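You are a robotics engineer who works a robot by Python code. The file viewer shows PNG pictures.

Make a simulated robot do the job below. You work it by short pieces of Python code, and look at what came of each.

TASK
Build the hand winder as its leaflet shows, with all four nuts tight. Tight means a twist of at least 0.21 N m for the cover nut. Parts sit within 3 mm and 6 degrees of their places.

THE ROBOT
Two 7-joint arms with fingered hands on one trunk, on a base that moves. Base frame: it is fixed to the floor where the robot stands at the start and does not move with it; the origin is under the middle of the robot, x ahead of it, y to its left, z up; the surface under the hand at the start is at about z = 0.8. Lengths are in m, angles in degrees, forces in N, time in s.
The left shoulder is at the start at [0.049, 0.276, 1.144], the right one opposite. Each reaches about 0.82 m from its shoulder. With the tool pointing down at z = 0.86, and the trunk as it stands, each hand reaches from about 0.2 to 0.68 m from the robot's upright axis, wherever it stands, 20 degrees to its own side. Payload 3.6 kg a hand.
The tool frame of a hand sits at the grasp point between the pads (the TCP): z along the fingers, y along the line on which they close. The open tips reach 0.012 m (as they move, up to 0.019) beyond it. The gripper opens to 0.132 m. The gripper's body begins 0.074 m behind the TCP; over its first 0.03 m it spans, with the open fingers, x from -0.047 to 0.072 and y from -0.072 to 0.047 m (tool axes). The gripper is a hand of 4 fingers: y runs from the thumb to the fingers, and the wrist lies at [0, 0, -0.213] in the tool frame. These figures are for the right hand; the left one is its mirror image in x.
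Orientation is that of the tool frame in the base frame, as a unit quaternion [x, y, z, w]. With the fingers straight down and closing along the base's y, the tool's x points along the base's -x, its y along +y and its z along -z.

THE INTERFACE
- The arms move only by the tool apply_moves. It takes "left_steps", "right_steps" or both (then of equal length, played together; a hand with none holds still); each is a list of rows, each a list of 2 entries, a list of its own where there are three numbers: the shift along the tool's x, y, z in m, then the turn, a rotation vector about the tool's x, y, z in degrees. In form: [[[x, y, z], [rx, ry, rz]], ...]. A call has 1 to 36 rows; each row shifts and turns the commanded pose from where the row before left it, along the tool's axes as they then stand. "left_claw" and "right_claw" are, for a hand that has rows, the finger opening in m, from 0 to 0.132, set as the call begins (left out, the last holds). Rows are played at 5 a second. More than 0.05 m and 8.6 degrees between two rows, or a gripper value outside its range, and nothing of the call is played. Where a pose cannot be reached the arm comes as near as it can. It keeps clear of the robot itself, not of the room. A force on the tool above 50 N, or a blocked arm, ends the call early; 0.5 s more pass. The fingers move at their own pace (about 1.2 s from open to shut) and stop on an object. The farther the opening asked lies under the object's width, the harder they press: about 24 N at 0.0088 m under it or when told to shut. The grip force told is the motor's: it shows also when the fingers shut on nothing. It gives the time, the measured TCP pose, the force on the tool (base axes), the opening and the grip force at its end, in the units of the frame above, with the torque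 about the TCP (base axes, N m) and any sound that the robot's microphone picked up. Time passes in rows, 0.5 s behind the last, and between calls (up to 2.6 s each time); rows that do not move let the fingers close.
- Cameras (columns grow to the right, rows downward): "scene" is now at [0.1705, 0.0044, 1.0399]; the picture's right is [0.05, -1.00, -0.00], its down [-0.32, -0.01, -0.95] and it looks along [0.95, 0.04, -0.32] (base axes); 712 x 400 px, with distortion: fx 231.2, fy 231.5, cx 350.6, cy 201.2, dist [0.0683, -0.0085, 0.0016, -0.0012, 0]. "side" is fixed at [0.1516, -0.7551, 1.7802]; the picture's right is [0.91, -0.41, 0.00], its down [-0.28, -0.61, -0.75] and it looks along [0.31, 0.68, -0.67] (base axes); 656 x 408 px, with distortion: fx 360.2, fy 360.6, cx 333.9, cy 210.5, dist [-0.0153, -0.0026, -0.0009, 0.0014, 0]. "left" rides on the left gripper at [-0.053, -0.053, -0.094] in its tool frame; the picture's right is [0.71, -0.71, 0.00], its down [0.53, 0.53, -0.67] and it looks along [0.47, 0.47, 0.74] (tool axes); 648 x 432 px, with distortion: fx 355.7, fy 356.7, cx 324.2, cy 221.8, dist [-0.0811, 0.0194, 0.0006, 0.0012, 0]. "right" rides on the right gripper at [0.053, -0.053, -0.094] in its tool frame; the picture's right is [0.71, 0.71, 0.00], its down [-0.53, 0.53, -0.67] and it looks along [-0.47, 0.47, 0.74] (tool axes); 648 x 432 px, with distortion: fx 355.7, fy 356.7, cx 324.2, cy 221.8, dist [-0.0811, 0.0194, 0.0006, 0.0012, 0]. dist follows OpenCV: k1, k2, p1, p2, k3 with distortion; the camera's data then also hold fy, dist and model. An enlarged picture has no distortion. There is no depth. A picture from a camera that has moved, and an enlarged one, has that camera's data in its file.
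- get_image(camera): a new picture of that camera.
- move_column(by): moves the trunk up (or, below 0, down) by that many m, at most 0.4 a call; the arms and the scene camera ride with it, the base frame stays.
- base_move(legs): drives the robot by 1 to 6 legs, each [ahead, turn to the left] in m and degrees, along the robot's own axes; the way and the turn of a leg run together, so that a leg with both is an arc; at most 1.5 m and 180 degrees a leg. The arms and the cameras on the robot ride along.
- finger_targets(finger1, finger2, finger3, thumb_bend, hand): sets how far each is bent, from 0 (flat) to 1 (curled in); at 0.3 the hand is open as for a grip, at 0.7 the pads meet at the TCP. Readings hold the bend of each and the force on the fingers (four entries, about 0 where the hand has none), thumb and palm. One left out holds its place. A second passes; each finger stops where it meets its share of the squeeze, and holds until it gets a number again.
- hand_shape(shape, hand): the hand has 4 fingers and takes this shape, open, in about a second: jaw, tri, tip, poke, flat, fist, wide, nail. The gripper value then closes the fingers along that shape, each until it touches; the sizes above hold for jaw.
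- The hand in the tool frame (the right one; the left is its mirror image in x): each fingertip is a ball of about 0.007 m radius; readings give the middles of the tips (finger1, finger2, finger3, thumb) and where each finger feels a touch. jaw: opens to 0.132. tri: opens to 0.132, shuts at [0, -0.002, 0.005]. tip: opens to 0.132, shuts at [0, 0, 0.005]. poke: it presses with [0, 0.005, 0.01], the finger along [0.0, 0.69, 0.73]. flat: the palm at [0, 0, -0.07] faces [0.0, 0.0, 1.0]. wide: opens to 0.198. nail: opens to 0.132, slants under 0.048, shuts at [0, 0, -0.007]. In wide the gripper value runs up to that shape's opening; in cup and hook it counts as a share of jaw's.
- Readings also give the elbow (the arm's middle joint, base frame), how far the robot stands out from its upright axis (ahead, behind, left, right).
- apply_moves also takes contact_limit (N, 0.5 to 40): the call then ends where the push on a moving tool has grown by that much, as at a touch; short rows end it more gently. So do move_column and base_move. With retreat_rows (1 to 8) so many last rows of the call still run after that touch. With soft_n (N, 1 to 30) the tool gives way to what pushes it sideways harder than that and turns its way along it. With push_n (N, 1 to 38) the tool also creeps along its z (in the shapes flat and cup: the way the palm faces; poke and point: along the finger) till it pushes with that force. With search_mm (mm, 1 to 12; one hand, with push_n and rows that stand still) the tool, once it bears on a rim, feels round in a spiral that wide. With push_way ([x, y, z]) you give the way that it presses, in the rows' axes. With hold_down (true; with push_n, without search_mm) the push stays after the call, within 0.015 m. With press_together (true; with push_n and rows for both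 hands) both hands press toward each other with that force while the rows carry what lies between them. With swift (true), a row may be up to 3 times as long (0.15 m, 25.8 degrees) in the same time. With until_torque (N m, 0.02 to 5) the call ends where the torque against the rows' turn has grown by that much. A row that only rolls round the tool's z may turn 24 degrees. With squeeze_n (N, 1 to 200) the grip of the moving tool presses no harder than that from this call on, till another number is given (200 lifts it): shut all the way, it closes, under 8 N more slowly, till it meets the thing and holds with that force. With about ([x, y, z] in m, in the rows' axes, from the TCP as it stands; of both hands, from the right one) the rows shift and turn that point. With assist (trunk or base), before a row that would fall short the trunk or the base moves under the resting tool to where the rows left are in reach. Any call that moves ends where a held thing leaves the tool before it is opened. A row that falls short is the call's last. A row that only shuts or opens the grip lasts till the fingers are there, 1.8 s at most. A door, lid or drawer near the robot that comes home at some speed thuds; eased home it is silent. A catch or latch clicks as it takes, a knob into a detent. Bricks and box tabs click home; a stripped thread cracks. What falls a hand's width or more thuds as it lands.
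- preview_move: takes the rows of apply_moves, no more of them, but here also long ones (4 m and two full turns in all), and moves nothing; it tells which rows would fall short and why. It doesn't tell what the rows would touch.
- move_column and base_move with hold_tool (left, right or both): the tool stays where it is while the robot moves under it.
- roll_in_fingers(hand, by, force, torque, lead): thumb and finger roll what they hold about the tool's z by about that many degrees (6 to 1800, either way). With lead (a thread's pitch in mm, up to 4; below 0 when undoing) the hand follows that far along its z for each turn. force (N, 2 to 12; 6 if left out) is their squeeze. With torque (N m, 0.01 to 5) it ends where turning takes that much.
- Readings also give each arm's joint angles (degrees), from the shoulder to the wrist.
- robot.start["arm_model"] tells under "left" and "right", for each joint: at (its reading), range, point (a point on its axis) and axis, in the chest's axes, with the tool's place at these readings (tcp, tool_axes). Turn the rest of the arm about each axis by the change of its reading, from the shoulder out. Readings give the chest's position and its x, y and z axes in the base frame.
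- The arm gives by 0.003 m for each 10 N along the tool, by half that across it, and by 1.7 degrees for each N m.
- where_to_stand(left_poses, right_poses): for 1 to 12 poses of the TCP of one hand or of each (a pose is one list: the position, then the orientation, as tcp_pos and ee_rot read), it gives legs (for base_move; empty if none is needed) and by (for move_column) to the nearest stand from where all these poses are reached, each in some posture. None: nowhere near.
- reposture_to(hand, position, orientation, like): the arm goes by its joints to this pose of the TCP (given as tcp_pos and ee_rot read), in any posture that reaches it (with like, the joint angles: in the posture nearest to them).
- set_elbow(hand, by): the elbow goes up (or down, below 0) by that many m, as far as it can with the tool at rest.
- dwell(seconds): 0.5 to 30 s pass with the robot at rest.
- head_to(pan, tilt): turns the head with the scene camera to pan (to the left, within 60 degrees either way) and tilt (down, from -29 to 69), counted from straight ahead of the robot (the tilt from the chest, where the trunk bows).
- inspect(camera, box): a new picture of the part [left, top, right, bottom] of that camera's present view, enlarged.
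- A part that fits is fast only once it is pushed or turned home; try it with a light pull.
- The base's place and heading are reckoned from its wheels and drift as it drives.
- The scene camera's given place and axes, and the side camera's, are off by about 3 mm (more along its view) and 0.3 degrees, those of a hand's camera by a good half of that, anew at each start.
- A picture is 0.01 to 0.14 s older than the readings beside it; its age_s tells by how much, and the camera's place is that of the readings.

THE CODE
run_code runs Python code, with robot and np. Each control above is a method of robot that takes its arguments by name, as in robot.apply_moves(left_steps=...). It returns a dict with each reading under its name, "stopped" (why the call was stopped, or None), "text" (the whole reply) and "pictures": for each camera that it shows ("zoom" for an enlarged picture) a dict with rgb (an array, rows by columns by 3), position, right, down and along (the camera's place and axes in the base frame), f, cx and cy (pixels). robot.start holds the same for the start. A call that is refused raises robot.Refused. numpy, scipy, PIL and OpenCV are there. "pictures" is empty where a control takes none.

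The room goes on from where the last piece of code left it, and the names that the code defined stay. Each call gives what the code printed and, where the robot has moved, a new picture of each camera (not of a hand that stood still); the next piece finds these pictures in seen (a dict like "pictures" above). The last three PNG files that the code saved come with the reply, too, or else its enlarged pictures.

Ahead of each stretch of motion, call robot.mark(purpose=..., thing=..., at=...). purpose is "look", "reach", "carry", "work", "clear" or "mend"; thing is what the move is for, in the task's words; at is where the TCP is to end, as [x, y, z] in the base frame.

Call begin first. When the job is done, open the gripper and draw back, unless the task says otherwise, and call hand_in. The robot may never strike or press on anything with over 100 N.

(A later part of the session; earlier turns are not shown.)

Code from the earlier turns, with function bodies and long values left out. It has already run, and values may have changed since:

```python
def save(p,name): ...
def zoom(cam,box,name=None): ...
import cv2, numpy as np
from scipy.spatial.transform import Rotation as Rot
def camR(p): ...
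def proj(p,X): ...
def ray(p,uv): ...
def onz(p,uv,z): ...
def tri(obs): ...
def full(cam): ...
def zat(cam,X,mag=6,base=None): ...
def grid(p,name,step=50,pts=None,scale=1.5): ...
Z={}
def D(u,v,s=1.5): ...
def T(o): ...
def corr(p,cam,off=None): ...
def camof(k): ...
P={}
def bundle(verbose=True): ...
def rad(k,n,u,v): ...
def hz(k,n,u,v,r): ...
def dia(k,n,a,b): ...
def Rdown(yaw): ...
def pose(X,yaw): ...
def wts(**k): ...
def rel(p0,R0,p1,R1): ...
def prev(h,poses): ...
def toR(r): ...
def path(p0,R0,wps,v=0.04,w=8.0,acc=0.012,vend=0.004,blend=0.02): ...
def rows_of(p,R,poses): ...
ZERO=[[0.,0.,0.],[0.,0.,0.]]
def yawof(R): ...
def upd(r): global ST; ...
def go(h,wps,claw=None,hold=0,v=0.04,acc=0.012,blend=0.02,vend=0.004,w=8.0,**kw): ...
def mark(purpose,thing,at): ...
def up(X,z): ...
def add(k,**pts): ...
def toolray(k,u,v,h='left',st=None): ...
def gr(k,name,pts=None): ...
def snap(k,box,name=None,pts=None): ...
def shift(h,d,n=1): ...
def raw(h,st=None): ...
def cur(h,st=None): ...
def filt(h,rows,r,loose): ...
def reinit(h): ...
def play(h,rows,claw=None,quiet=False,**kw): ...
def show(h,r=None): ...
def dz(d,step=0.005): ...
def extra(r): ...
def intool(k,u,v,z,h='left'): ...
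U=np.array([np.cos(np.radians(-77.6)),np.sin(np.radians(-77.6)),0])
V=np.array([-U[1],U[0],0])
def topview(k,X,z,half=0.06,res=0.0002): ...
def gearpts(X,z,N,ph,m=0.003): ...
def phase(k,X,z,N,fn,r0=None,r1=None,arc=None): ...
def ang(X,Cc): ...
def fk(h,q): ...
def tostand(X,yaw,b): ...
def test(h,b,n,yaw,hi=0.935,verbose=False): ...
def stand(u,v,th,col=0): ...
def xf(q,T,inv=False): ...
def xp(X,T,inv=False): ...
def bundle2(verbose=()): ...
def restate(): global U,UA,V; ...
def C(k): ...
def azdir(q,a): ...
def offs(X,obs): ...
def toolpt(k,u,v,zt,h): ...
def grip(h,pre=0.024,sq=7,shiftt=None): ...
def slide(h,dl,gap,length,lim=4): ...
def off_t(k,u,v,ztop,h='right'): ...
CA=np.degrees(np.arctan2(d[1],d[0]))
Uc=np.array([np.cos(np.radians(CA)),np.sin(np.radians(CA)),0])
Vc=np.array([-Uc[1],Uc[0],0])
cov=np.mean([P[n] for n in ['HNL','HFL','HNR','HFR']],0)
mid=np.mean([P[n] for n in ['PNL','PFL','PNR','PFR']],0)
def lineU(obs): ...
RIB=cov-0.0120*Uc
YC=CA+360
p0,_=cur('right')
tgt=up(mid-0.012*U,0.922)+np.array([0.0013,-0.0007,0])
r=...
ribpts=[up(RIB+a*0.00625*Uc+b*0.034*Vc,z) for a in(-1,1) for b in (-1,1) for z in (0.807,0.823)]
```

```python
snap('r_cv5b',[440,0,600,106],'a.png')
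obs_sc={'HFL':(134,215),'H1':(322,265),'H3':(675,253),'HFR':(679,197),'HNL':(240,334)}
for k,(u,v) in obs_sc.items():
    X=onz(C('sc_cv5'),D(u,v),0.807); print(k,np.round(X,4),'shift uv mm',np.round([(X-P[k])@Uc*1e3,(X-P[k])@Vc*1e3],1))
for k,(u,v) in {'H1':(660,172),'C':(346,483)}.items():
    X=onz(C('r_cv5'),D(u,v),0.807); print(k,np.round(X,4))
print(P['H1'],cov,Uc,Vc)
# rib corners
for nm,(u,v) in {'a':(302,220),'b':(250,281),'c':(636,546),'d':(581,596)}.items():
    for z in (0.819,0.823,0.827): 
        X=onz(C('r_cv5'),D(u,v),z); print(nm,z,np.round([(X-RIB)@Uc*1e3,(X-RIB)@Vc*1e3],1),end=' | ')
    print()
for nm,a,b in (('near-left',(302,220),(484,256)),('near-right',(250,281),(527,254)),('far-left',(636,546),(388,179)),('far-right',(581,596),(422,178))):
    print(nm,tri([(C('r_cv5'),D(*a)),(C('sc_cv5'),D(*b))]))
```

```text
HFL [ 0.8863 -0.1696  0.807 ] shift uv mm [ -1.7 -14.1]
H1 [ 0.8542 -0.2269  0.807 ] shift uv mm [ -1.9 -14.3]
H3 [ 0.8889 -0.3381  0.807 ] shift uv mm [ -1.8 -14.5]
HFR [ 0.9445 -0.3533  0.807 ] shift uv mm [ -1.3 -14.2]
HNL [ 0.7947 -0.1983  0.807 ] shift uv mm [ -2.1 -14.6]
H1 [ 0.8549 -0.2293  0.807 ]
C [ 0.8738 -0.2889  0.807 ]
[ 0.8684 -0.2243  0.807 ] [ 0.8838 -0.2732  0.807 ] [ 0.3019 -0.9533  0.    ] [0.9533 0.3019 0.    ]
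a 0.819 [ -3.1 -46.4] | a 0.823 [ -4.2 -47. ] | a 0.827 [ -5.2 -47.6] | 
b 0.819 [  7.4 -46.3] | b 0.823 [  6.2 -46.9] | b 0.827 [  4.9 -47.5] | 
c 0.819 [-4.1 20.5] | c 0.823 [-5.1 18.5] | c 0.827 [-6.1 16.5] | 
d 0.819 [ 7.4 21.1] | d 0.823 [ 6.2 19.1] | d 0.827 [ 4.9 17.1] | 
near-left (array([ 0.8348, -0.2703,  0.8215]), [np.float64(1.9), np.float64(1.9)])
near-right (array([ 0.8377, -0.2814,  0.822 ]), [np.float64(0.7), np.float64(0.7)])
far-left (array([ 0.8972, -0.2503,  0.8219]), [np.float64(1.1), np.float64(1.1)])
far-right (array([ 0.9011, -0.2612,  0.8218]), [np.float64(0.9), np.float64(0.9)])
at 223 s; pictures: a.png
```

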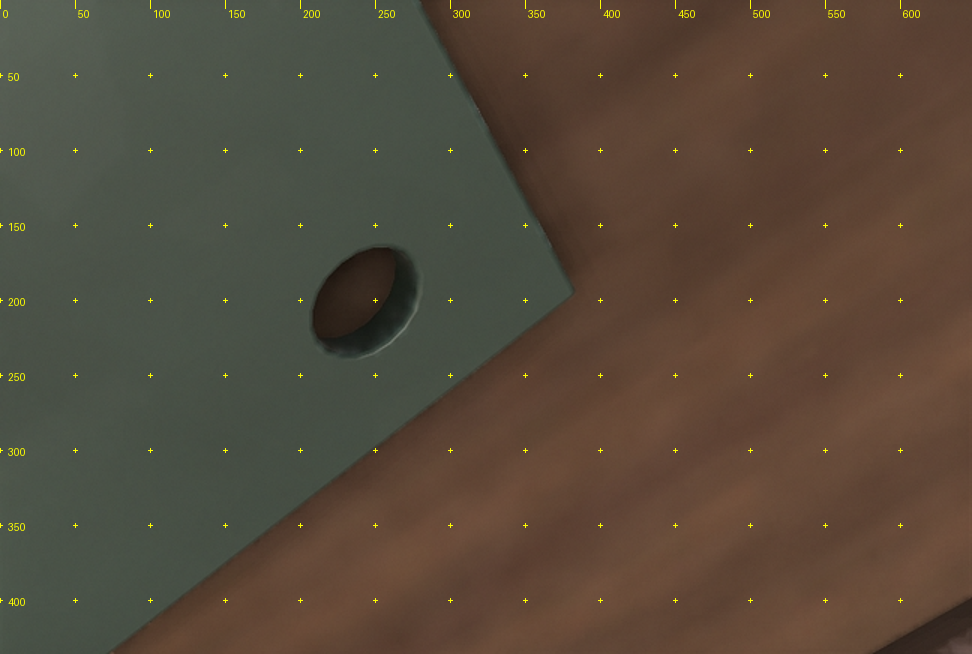

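```python
sh=-0.0018*Uc-0.0143*Vc
RIB0=RIB.copy(); RIB=RIB+sh; cov=cov+sh
for k in ('HNL','HFL','HNR','HFR','H1','H3'): P[k]=P[k]+sh
g=RIB0+0.0018*Uc-0.0132*Vc
mark('mend','cover',up(g,0.819))
r=go('right',[(up(g,0.86),287.6),(up(g,0.826),287.6)],claw=0.084,v=0.025,quiet=True)
r=play('right',dz(0.010,0.0025),contact_limit=2.5)
print(r['right_touch'] if 'right_touch' in r else None)
```

```text
>> stopped in row 4 (right hand): the force on the tool changed by as much as was asked; the commanded pose now lies on the row's line, as far along as the tool got
right t 225.9 read [ 0.87   -0.268   0.8188] est [ 0.869  -0.2678  0.8188] yaw -72.4 zax [ 0.0044 -0.0007] F [-0.7, 1.0, 1.5] M [-0.09, -0.01, -0.04] w 0.0836 grip 0.2 stopped: stopped in row 4 (right hand): the force on the tool changed by as much as was asked; the commanded pose now lies on the row's line, as far along as the tool got
   tips [[0.0481, 0.0003, 0.0058], [0.0008, 0.0495, 0.0052], [-0.0484, -0.0001, 0.0052], [0.0, -0.0491, 0.0049]] ff [0.1, 0.0, 2.1, 0.0, 0.0, 0.0] q [60.7, 65.7, -64.5, 67.1, -92.4, 78.5, -147.7]
[None, None, [-0.0501, -0.0007, 0.0128], None]
at 226 s; pictures: scene, right, side
```

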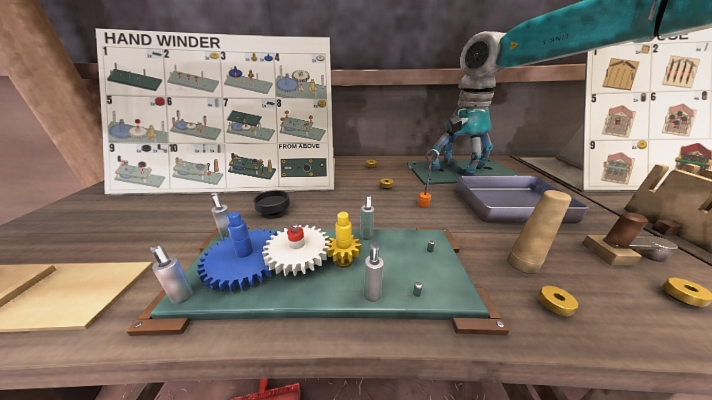

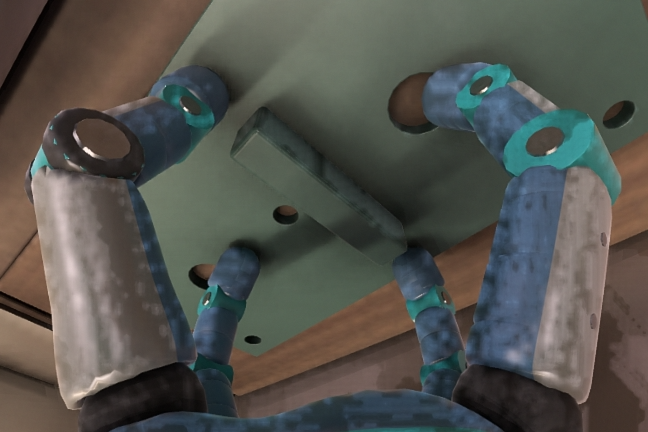

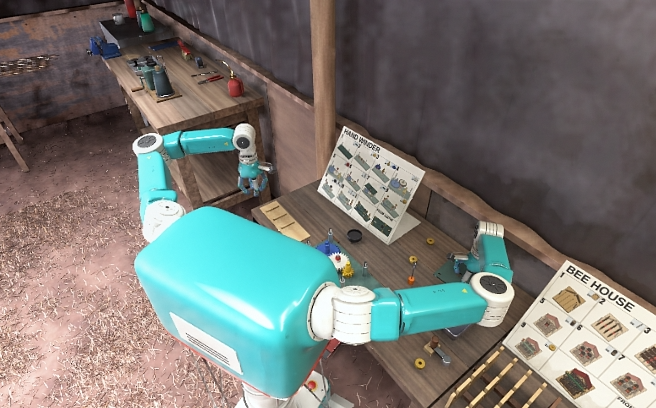

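```python
r=play('right',[ZERO]*7,claw=0,squeeze_n=22)
print(r['right_touch'],r['right_mean force'],r['right_bend'])
snap('r_cg1',[200,70,440,230],'a.png')
```

```text
right t 228.8 read [ 0.8701 -0.268   0.8189] est [ 0.8693 -0.2679  0.8188] yaw -72.3 zax [0.0056 0.0009] F [-0.9, -0.7, 2.2] M [0.0, -0.02, -0.01] w 0.0584 grip 0.1 stopped: None
   tips [[0.0328, 0.0003, 0.0059], [0.0005, 0.0413, 0.0053], [-0.0166, 0.0, 0.0049], [-0.0006, -0.0417, 0.0056]] ff [0.1, 1.2, 1.3, 0.0, 1.0, 0.0] q [60.7, 65.7, -64.5, 67.1, -92.3, 78.5, -147.8]
[None, [0.0, 0.0412, 0.0121], [-0.0153, -0.0023, 0.0131], [-0.0001, -0.0428, 0.0099]] [-0.07, -0.14, 1.22] [0.54, 0.49, 0.63, 0.49]
at 229 s; pictures: scene, right, side, a.png
```

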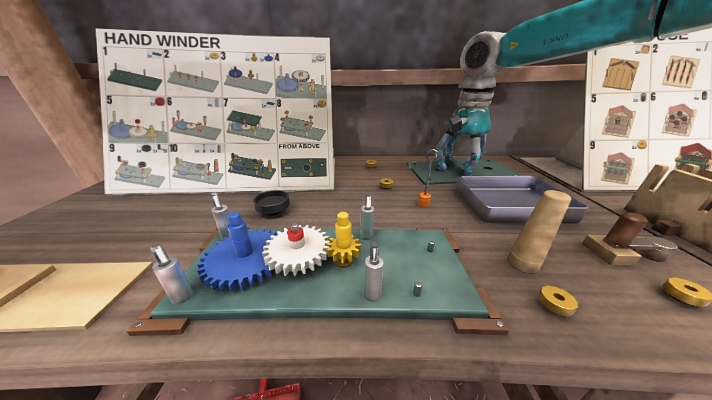

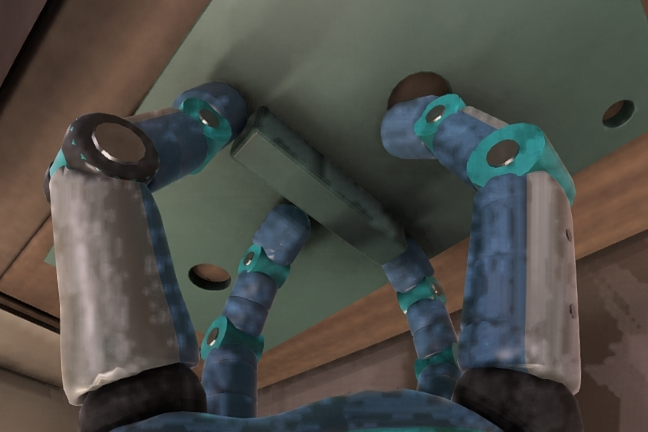

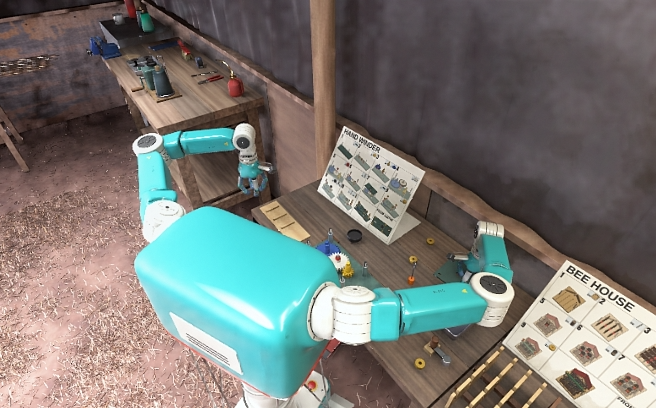

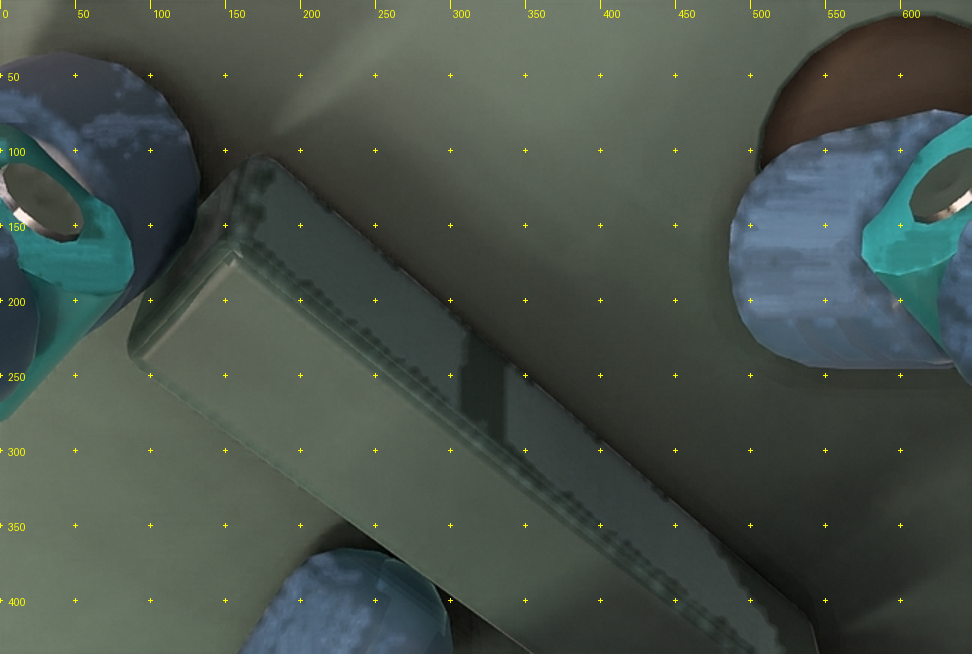

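```python
r=play('right',[ZERO]*6,claw=0,squeeze_n=22)
print(r['right_touch'],r['right_mean force'],r['right_bend'])
snap('r_cg1',[200,70,440,230],'a.png')
```

```text
right t 230.5 read [ 0.87   -0.2678  0.8185] est [ 0.8694 -0.2679  0.8187] yaw -72.3 zax [0.004 0.002] F [-0.3, -1.1, 3.3] M [0.03, -0.02, 0.03] w 0.0553 grip 18.0 stopped: None
   tips [[0.0318, -0.0009, 0.0048], [0.0006, 0.0388, 0.0054], [-0.0175, -0.0003, 0.0058], [0.0006, -0.0407, 0.0043]] ff [14.4, 13.4, 14.7, 0.1, 14.6, 0.0] q [60.6, 65.7, -64.4, 67.2, -92.3, 78.3, -147.8]
[[0.0323, 0.0004, 0.013], [-0.0001, 0.0337, 0.0054], [-0.0167, -0.0019, 0.0137], [-0.0004, -0.0358, 0.0052]] [0.26, -0.81, 2.99] [0.55, 0.51, 0.63, 0.5]
at 230 s; pictures: scene, right, side, a.png
```

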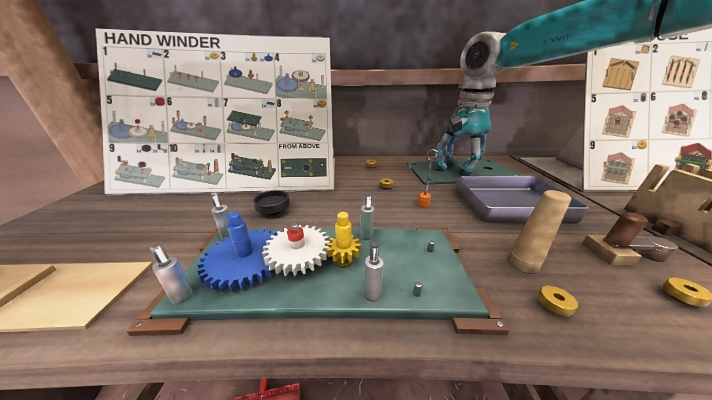

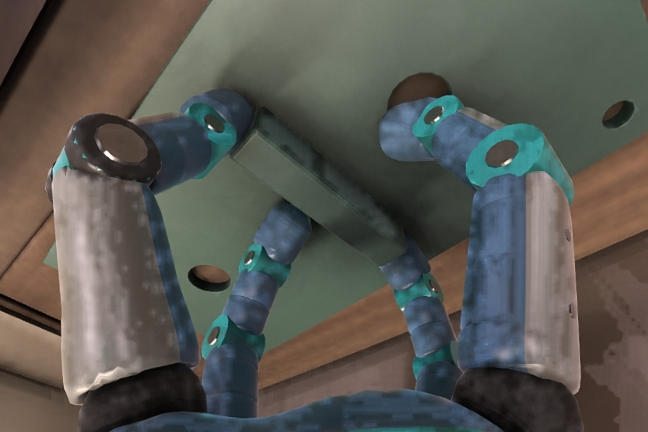

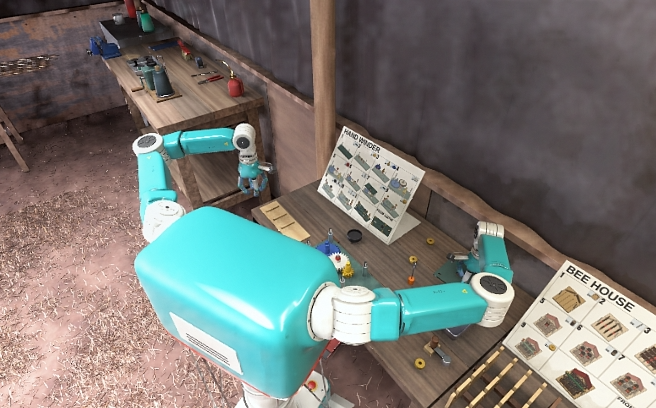

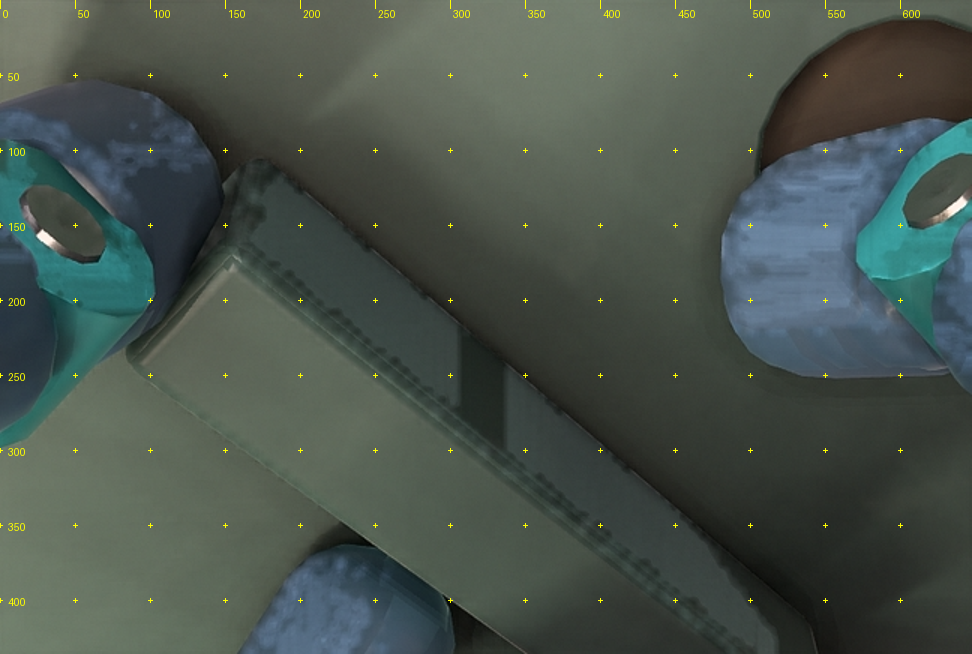

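```python
mark('carry','cover',up(mid-0.012*U,0.885))
r=play('right',dz(-0.008,0.002)+[ZERO]*5)
print(r['right_touch'],r['right_mean force'],r['right_bend'])
snap('r_cg2',[200,70,440,230],'a.png')
snap('sc_cg2',[400,135,540,214],'b.png')
```

```text
right t 232.4 read [ 0.8705 -0.269   0.8251] est [ 0.8696 -0.2681  0.8263] yaw -72.3 zax [0.0012 0.0016] F [0.2, 0.3, -5.0] M [0.04, 0.03, -0.02] w 0.0553 grip 21.7 stopped: None
   tips [[0.0318, -0.0009, 0.0048], [0.0006, 0.0388, 0.0054], [-0.0175, -0.0003, 0.0058], [-0.0004, -0.0391, 0.0042]] ff [18.3, 17.7, 18.3, 0.0, 18.9, 0.1] q [61.1, 66.3, -64.3, 67.8, -92.1, 79.1, -147.6]
[[0.0322, -0.0004, 0.0123], [-0.0008, 0.0335, 0.0051], [-0.0157, -0.0025, 0.0131], [-0.0001, -0.036, 0.0054]] [-0.05, -0.18, -4.01] [0.55, 0.51, 0.63, 0.5]
at 232 s; pictures: scene, right, side, a.png, b.png
```

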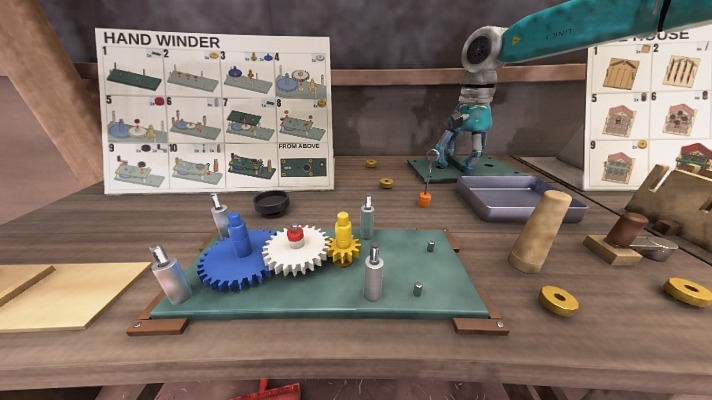

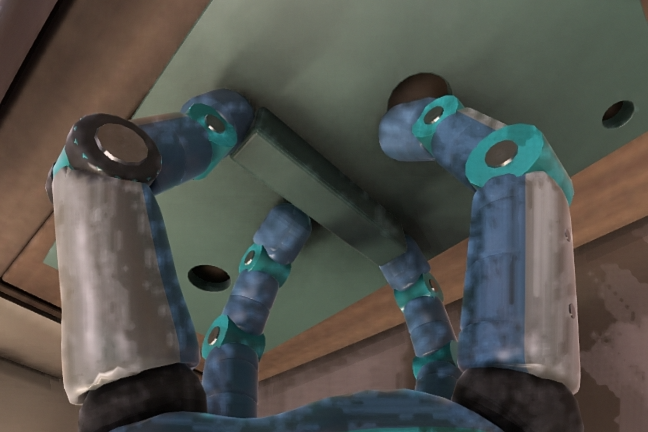

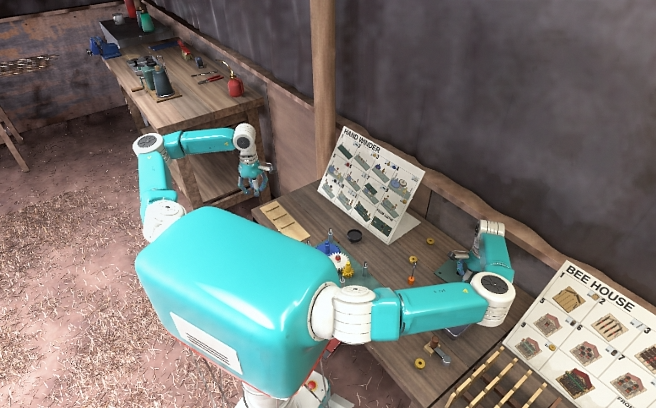

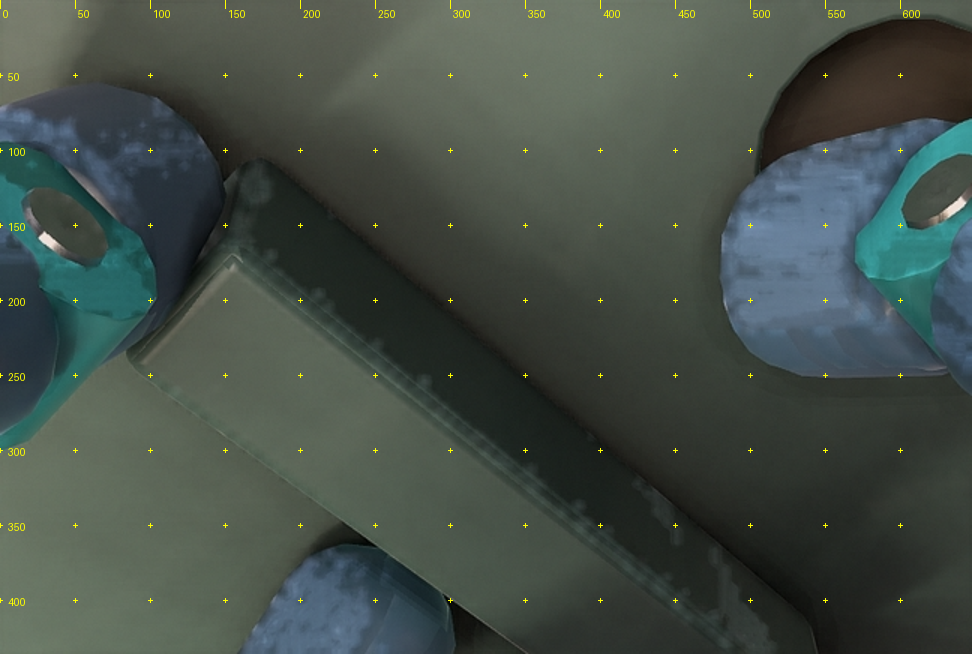

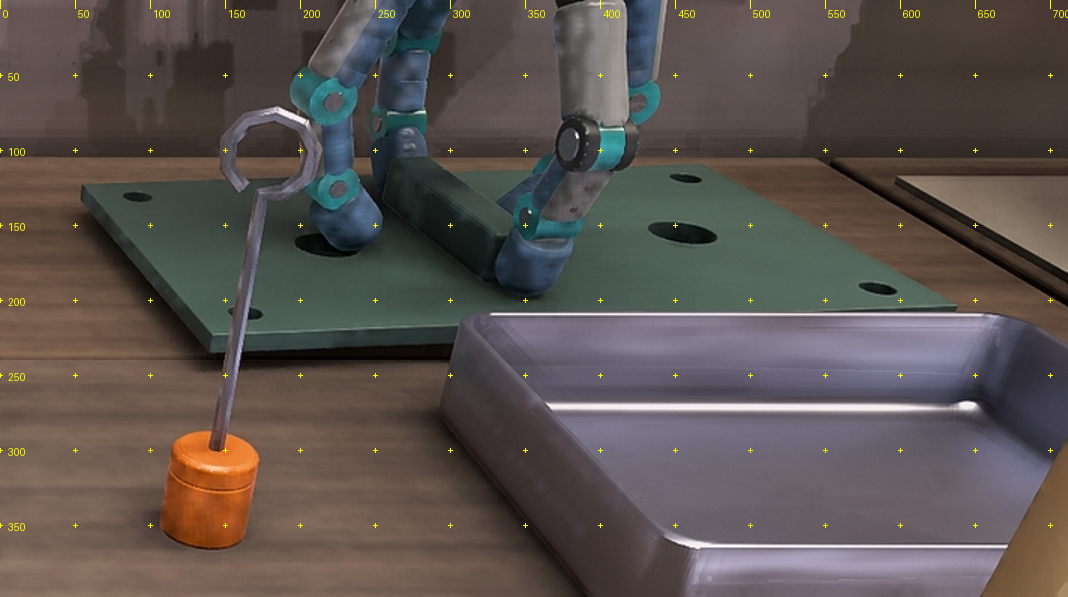

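```python
p0,_=cur('right')
r=go('right',[(up(p0,0.86),287.6),(up(p0-0.016*V,0.935),287.6)],v=0.02,acc=0.004,blend=0.03)
print(r['right_touch'],r['right_bend'])
snap('r_cg3',[200,70,440,230],'a.png')
```

```text
right t 234.9 read [ 0.8539 -0.2715  0.9336] est [ 0.854  -0.2714  0.9346] yaw -72.3 zax [0.0012 0.0016] F [0.3, -0.1, -4.4] M [0.03, -0.01, 0.01] w 0.0553 grip 22.4 stopped: None
   tips [[0.0318, -0.0009, 0.0048], [0.0006, 0.0388, 0.0054], [-0.0175, -0.0003, 0.0058], [-0.0004, -0.0391, 0.0042]] ff [18.4, 17.8, 18.0, 0.0, 18.8, 0.0] q [68.6, 74.3, -60.8, 76.8, -88.0, 90.4, -143.6]
[[0.0321, 0.0005, 0.0138], [-0.0005, 0.0343, 0.0059], [-0.0152, -0.0023, 0.0125], [-0.0005, -0.0355, 0.0057]] [0.55, 0.51, 0.63, 0.5]
at 235 s; pictures: scene, right, side, a.png
```

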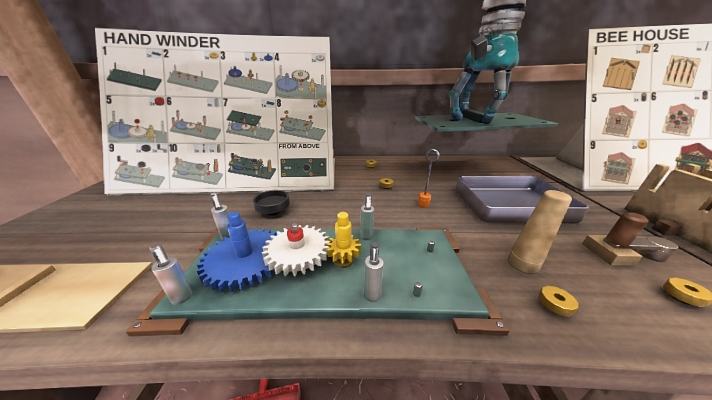

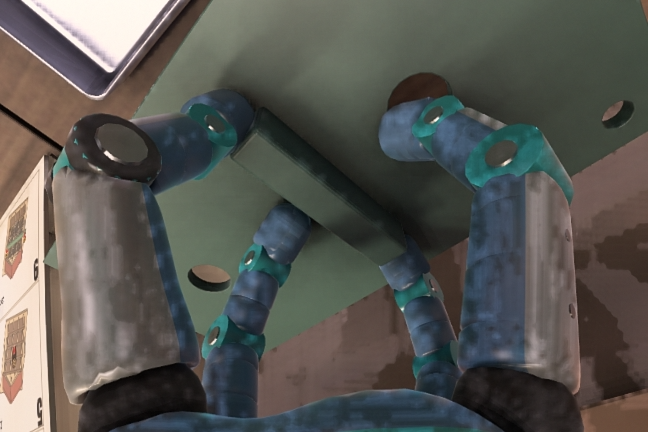

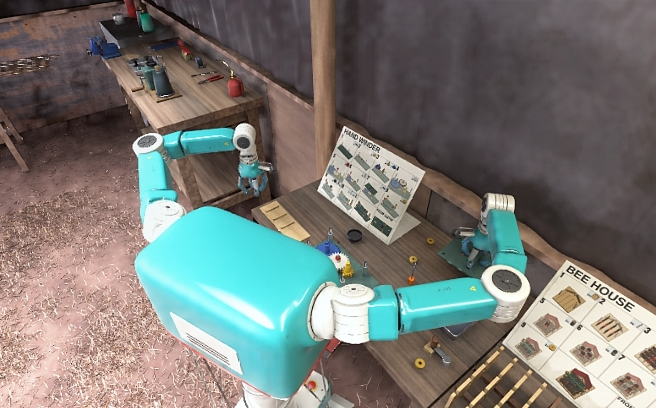

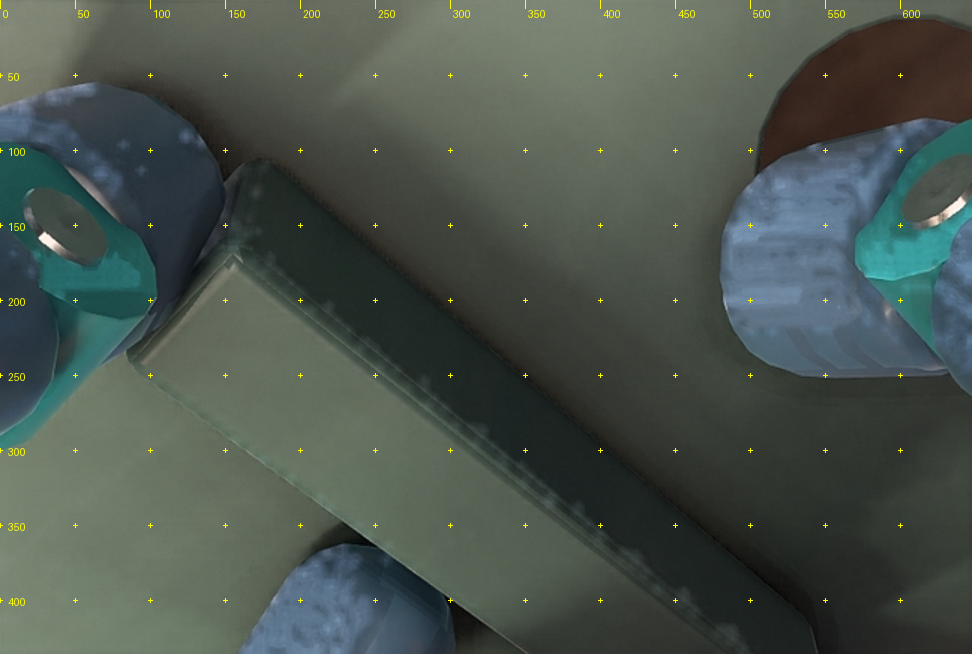

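```python
tgt=up(mid-0.012*U,0.910)+np.array([0.0013,-0.0007,0])
r=go('right',[(up(0.34*U+0.70*V,0.947),286.5),(up(0.31*U+0.60*V,0.947),285),(up(tgt,0.94),282.2),(tgt,282.2)],v=0.028,acc=0.004,blend=0.04,hold=1)
snap('sc_co1',[130,190,270,269],'a.png')
snap('sc_co2',[310,190,450,269],'b.png')
snap('r_co1',[540,60,648,132+0],'c.png')
```

```text
right t 240.2 read [ 0.4925 -0.0024  0.9095] est [ 0.4924 -0.0029  0.9097] yaw -78.1 zax [-0.0075  0.0035] F [0.3, -0.1, -4.1] M [0.05, -0.01, 0.0] w 0.0551 grip 21.8 stopped: None
   tips [[0.0318, -0.0009, 0.0048], [0.0006, 0.0388, 0.0054], [-0.0175, -0.0003, 0.0058], [-0.0004, -0.0391, 0.0042]] ff [18.7, 18.7, 18.2, 0.0, 18.6, 0.0] q [81.7, 30.4, -68.9, 105.2, -95.1, 93.0, -65.6]
at 240 s; pictures: scene, right, side, a.png, b.png, c.png
```

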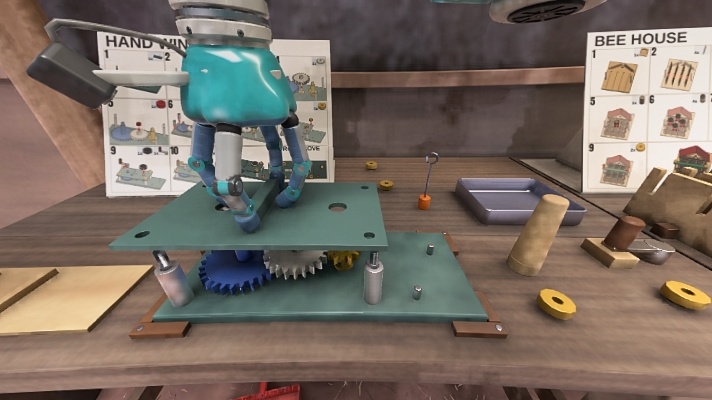

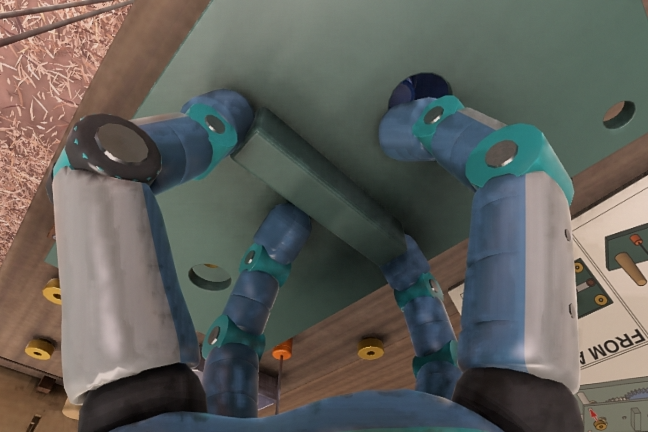

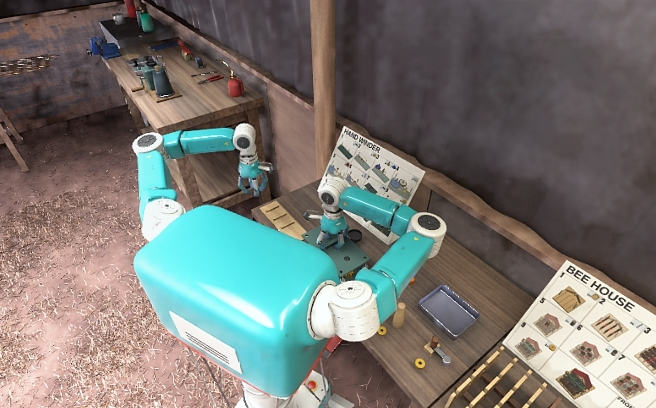

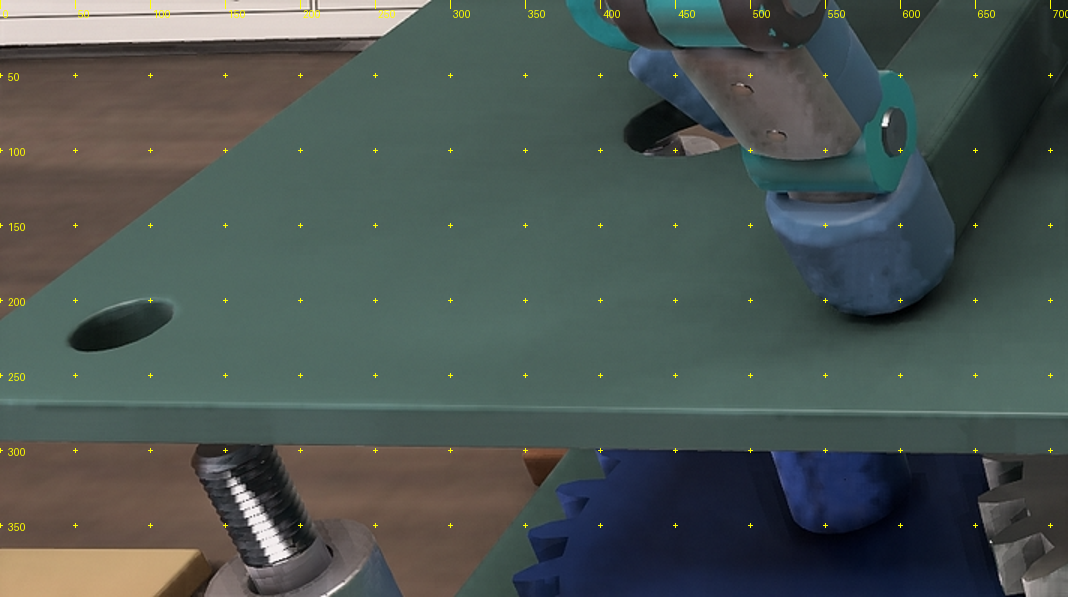

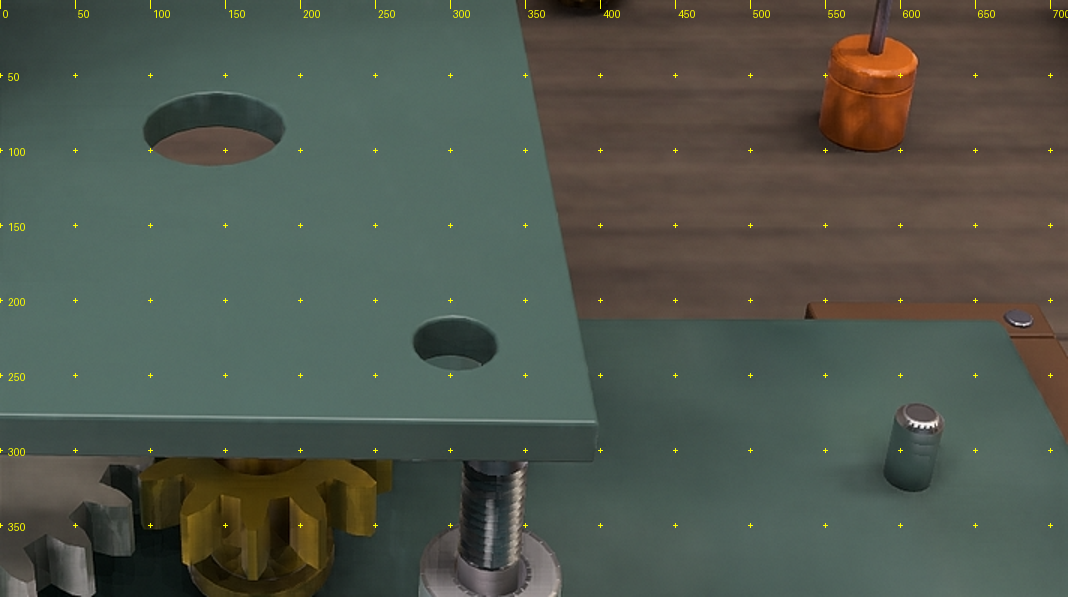

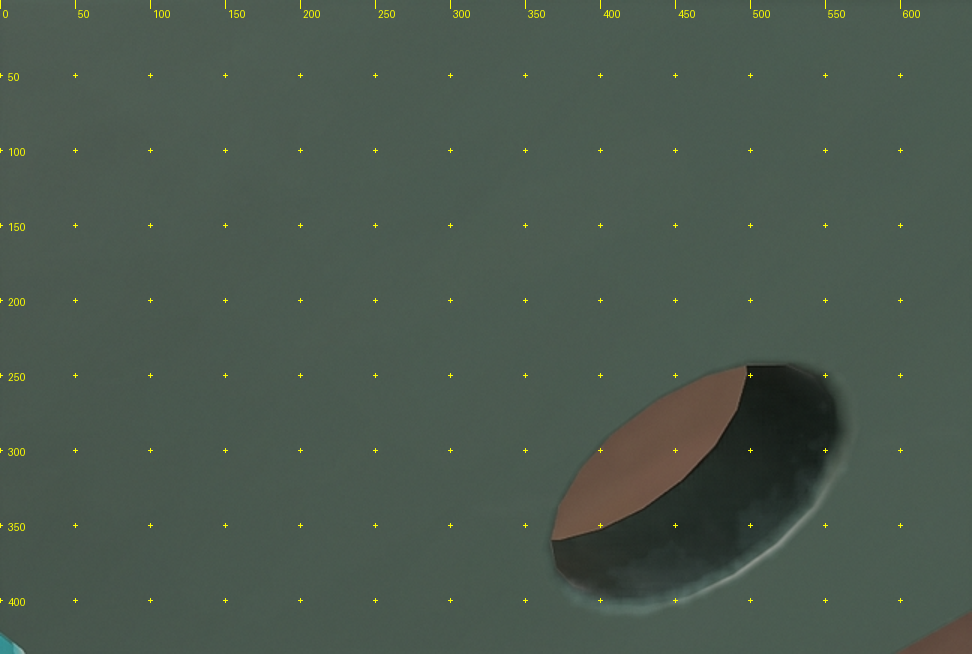

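```python
snap('sc_co3',[105,222,225,289],'a.png',pts=[up(P['PNL'],z) for z in (0.8605,0.8665,0.8808,0.8977)])
snap('sc_co4',[345,222,465,289],'b.png',pts=[up(P['PNR'],z) for z in (0.8605,0.8665,0.8808,0.8977)]+[P['K1'],P['K2']])
snap('r_co2',[365,55,473,127],'c.png',pts=[up(P['A1'],z) for z in (0.882,0.8685,0.8977)])
print(Z['sc_co3']['position'],Z['sc_cg2']['position'])
print(onz(C('sc_co1'),D(121,325),0.8977)-P['PNL'],onz(C('sc_co2'),D(455,343),0.8977)-P['PNR'],onz(C('sc_co2'),D(214,129),0.8977)-P['A3'],onz(C('r_co1'),D(698,488),0.8977)-P['PFL'])
```

```text
[ 0.3074 -0.1322  1.0237] [ 0.3077 -0.1324  1.0187]
[0.0004 0.0073 0.0169] [-0.0016  0.0052  0.0169] [-0.0024  0.0046  0.0494] [-0.0011  0.0034  0.0169]
at 240 s; pictures: a.png, b.png, c.png
```

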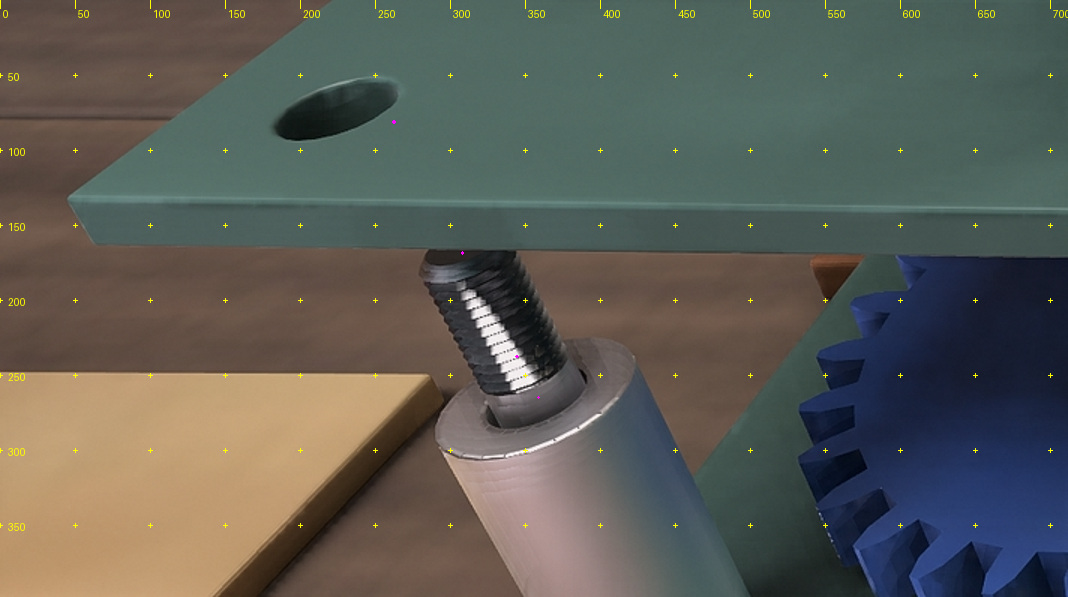

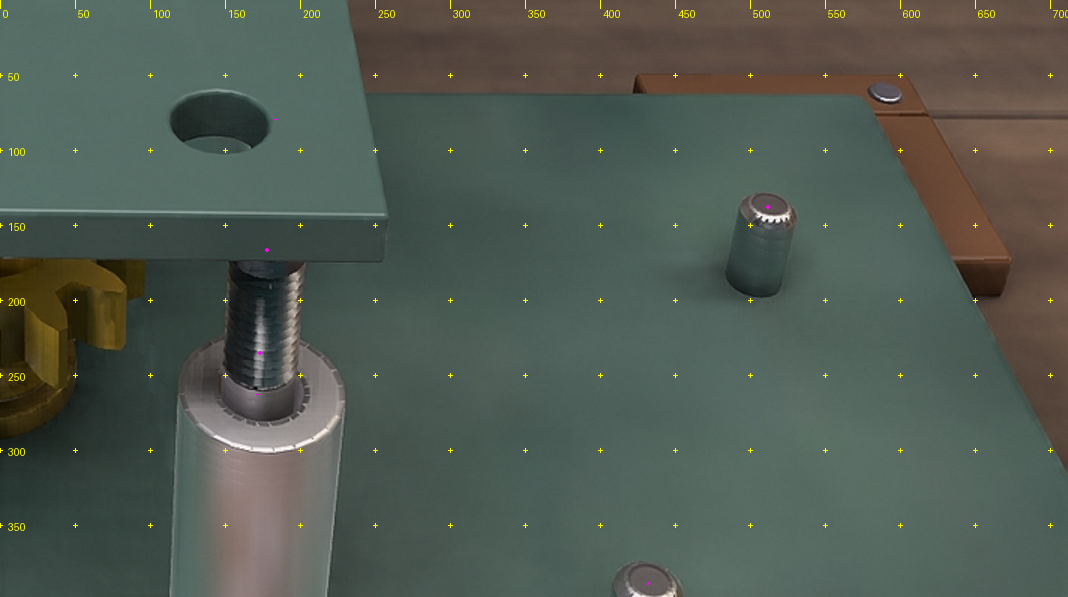

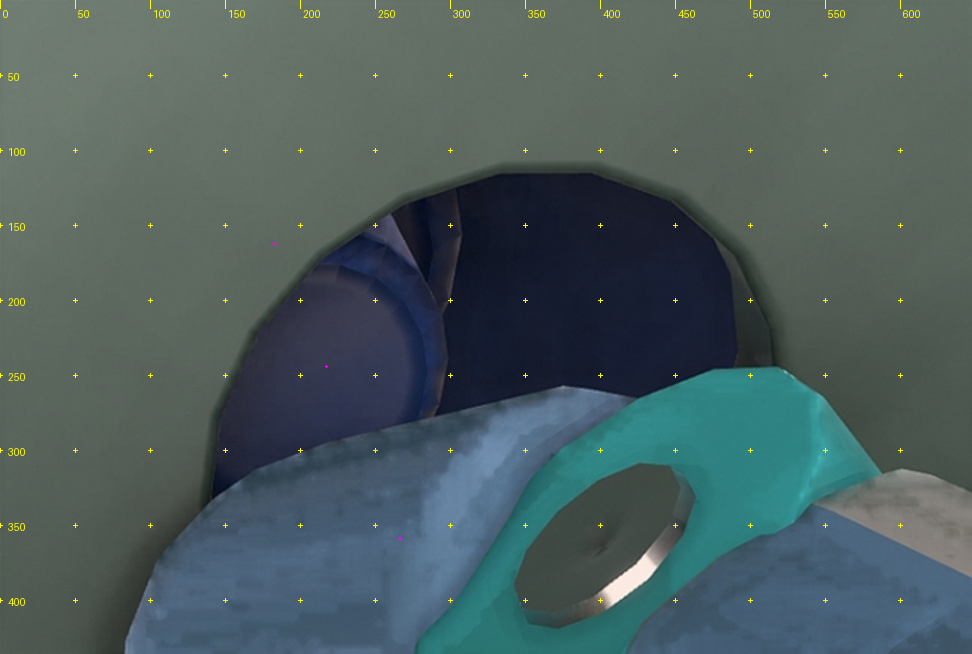

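```python
snap('sc_co5',[290,165,410,232],'a.png')
snap('r_co3',[165,245,273,317],'b.png',pts=[up(P['A3'],z) for z in (0.882,0.8685,0.8977)])
from scipy.optimize import least_squares
CG={'NL':(-96.2,-47.9),'NR':(96.2,-47.9),'FL':(-96.2,47.9),'FR':(96.2,47.9),'H1':(-51.2,0),'H3':(65.3,0),'cNL':(-111,-61.5),'cNR':(111,-61.5),'cFR':(111,61.5)}
def covpt(x,n):
    Rr=Rot.from_rotvec([0,0,np.radians(x[3])])*Rot.from_rotvec(U*np.radians(x[4])+V*np.radians(x[5]))
    return up(mid,0)+x[0]*1e-3*U+x[1]*1e-3*V+[0,0,x[2]*1e-3]+Rr.apply(CG[n][0]*1e-3*U+CG[n][1]*1e-3*V)
def fitcov(ob,z0,sz=1.0):
    def res(x):
        o=[(proj(C(k),covpt(x,n))-D(*uv))/s for k,n,uv,s in ob]
        return np.r_[np.concatenate(o),(x[2]-z0)/sz,x[4]/0.4,x[5]/0.4]
    s=least_squares(res,[0,0,z0,0,0,0]); print(np.round(s.x,2)); print(np.round(s.fun,1)); 
    print(np.round(np.sqrt(np.diag(np.linalg.inv(s.jac.T@s.jac))),2)); return s.x
ob=[('sc_co3','NL',(335,108),1.5),('sc_co4','NR',(220,121),1.5),('sc_co2','H3',(214,129),1.5),('sc_co3','cNL',(68,198),4),('sc_co4','cNR',(387,213),4),('r_co1','FL',(698,488),12),('r_co2','H1',(492,400),15)]
x=fitcov(ob,897.7)
for n in ('NL','NR','FL','FR'): print(n,np.round([(covpt(x,n)-P['P'+n])@U*1e3,(covpt(x,n)-P['P'+n])@V*1e3,covpt(x,n)[2]*1e3],1))
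```

```text
[ -4.77  -1.09 898.35  -0.65  -0.73   0.02]
[ 0.2  0.7 -0.3  0.4  0.3 -0.8 -0.5 -0.2  0.3  0.5  0.8 -0.1  0.6  2.   0.7 -1.8  0.1]
[0.18 0.41 0.36 0.27 0.26 0.22]
NL [ -5.3   0.2 899. ]
NR [ -5.6  -2.1 898.9]
FL [ -3.9  -0.1 897.8]
FR [ -4.2  -2.3 897.7]
at 240 s; pictures: a.png, b.png
```

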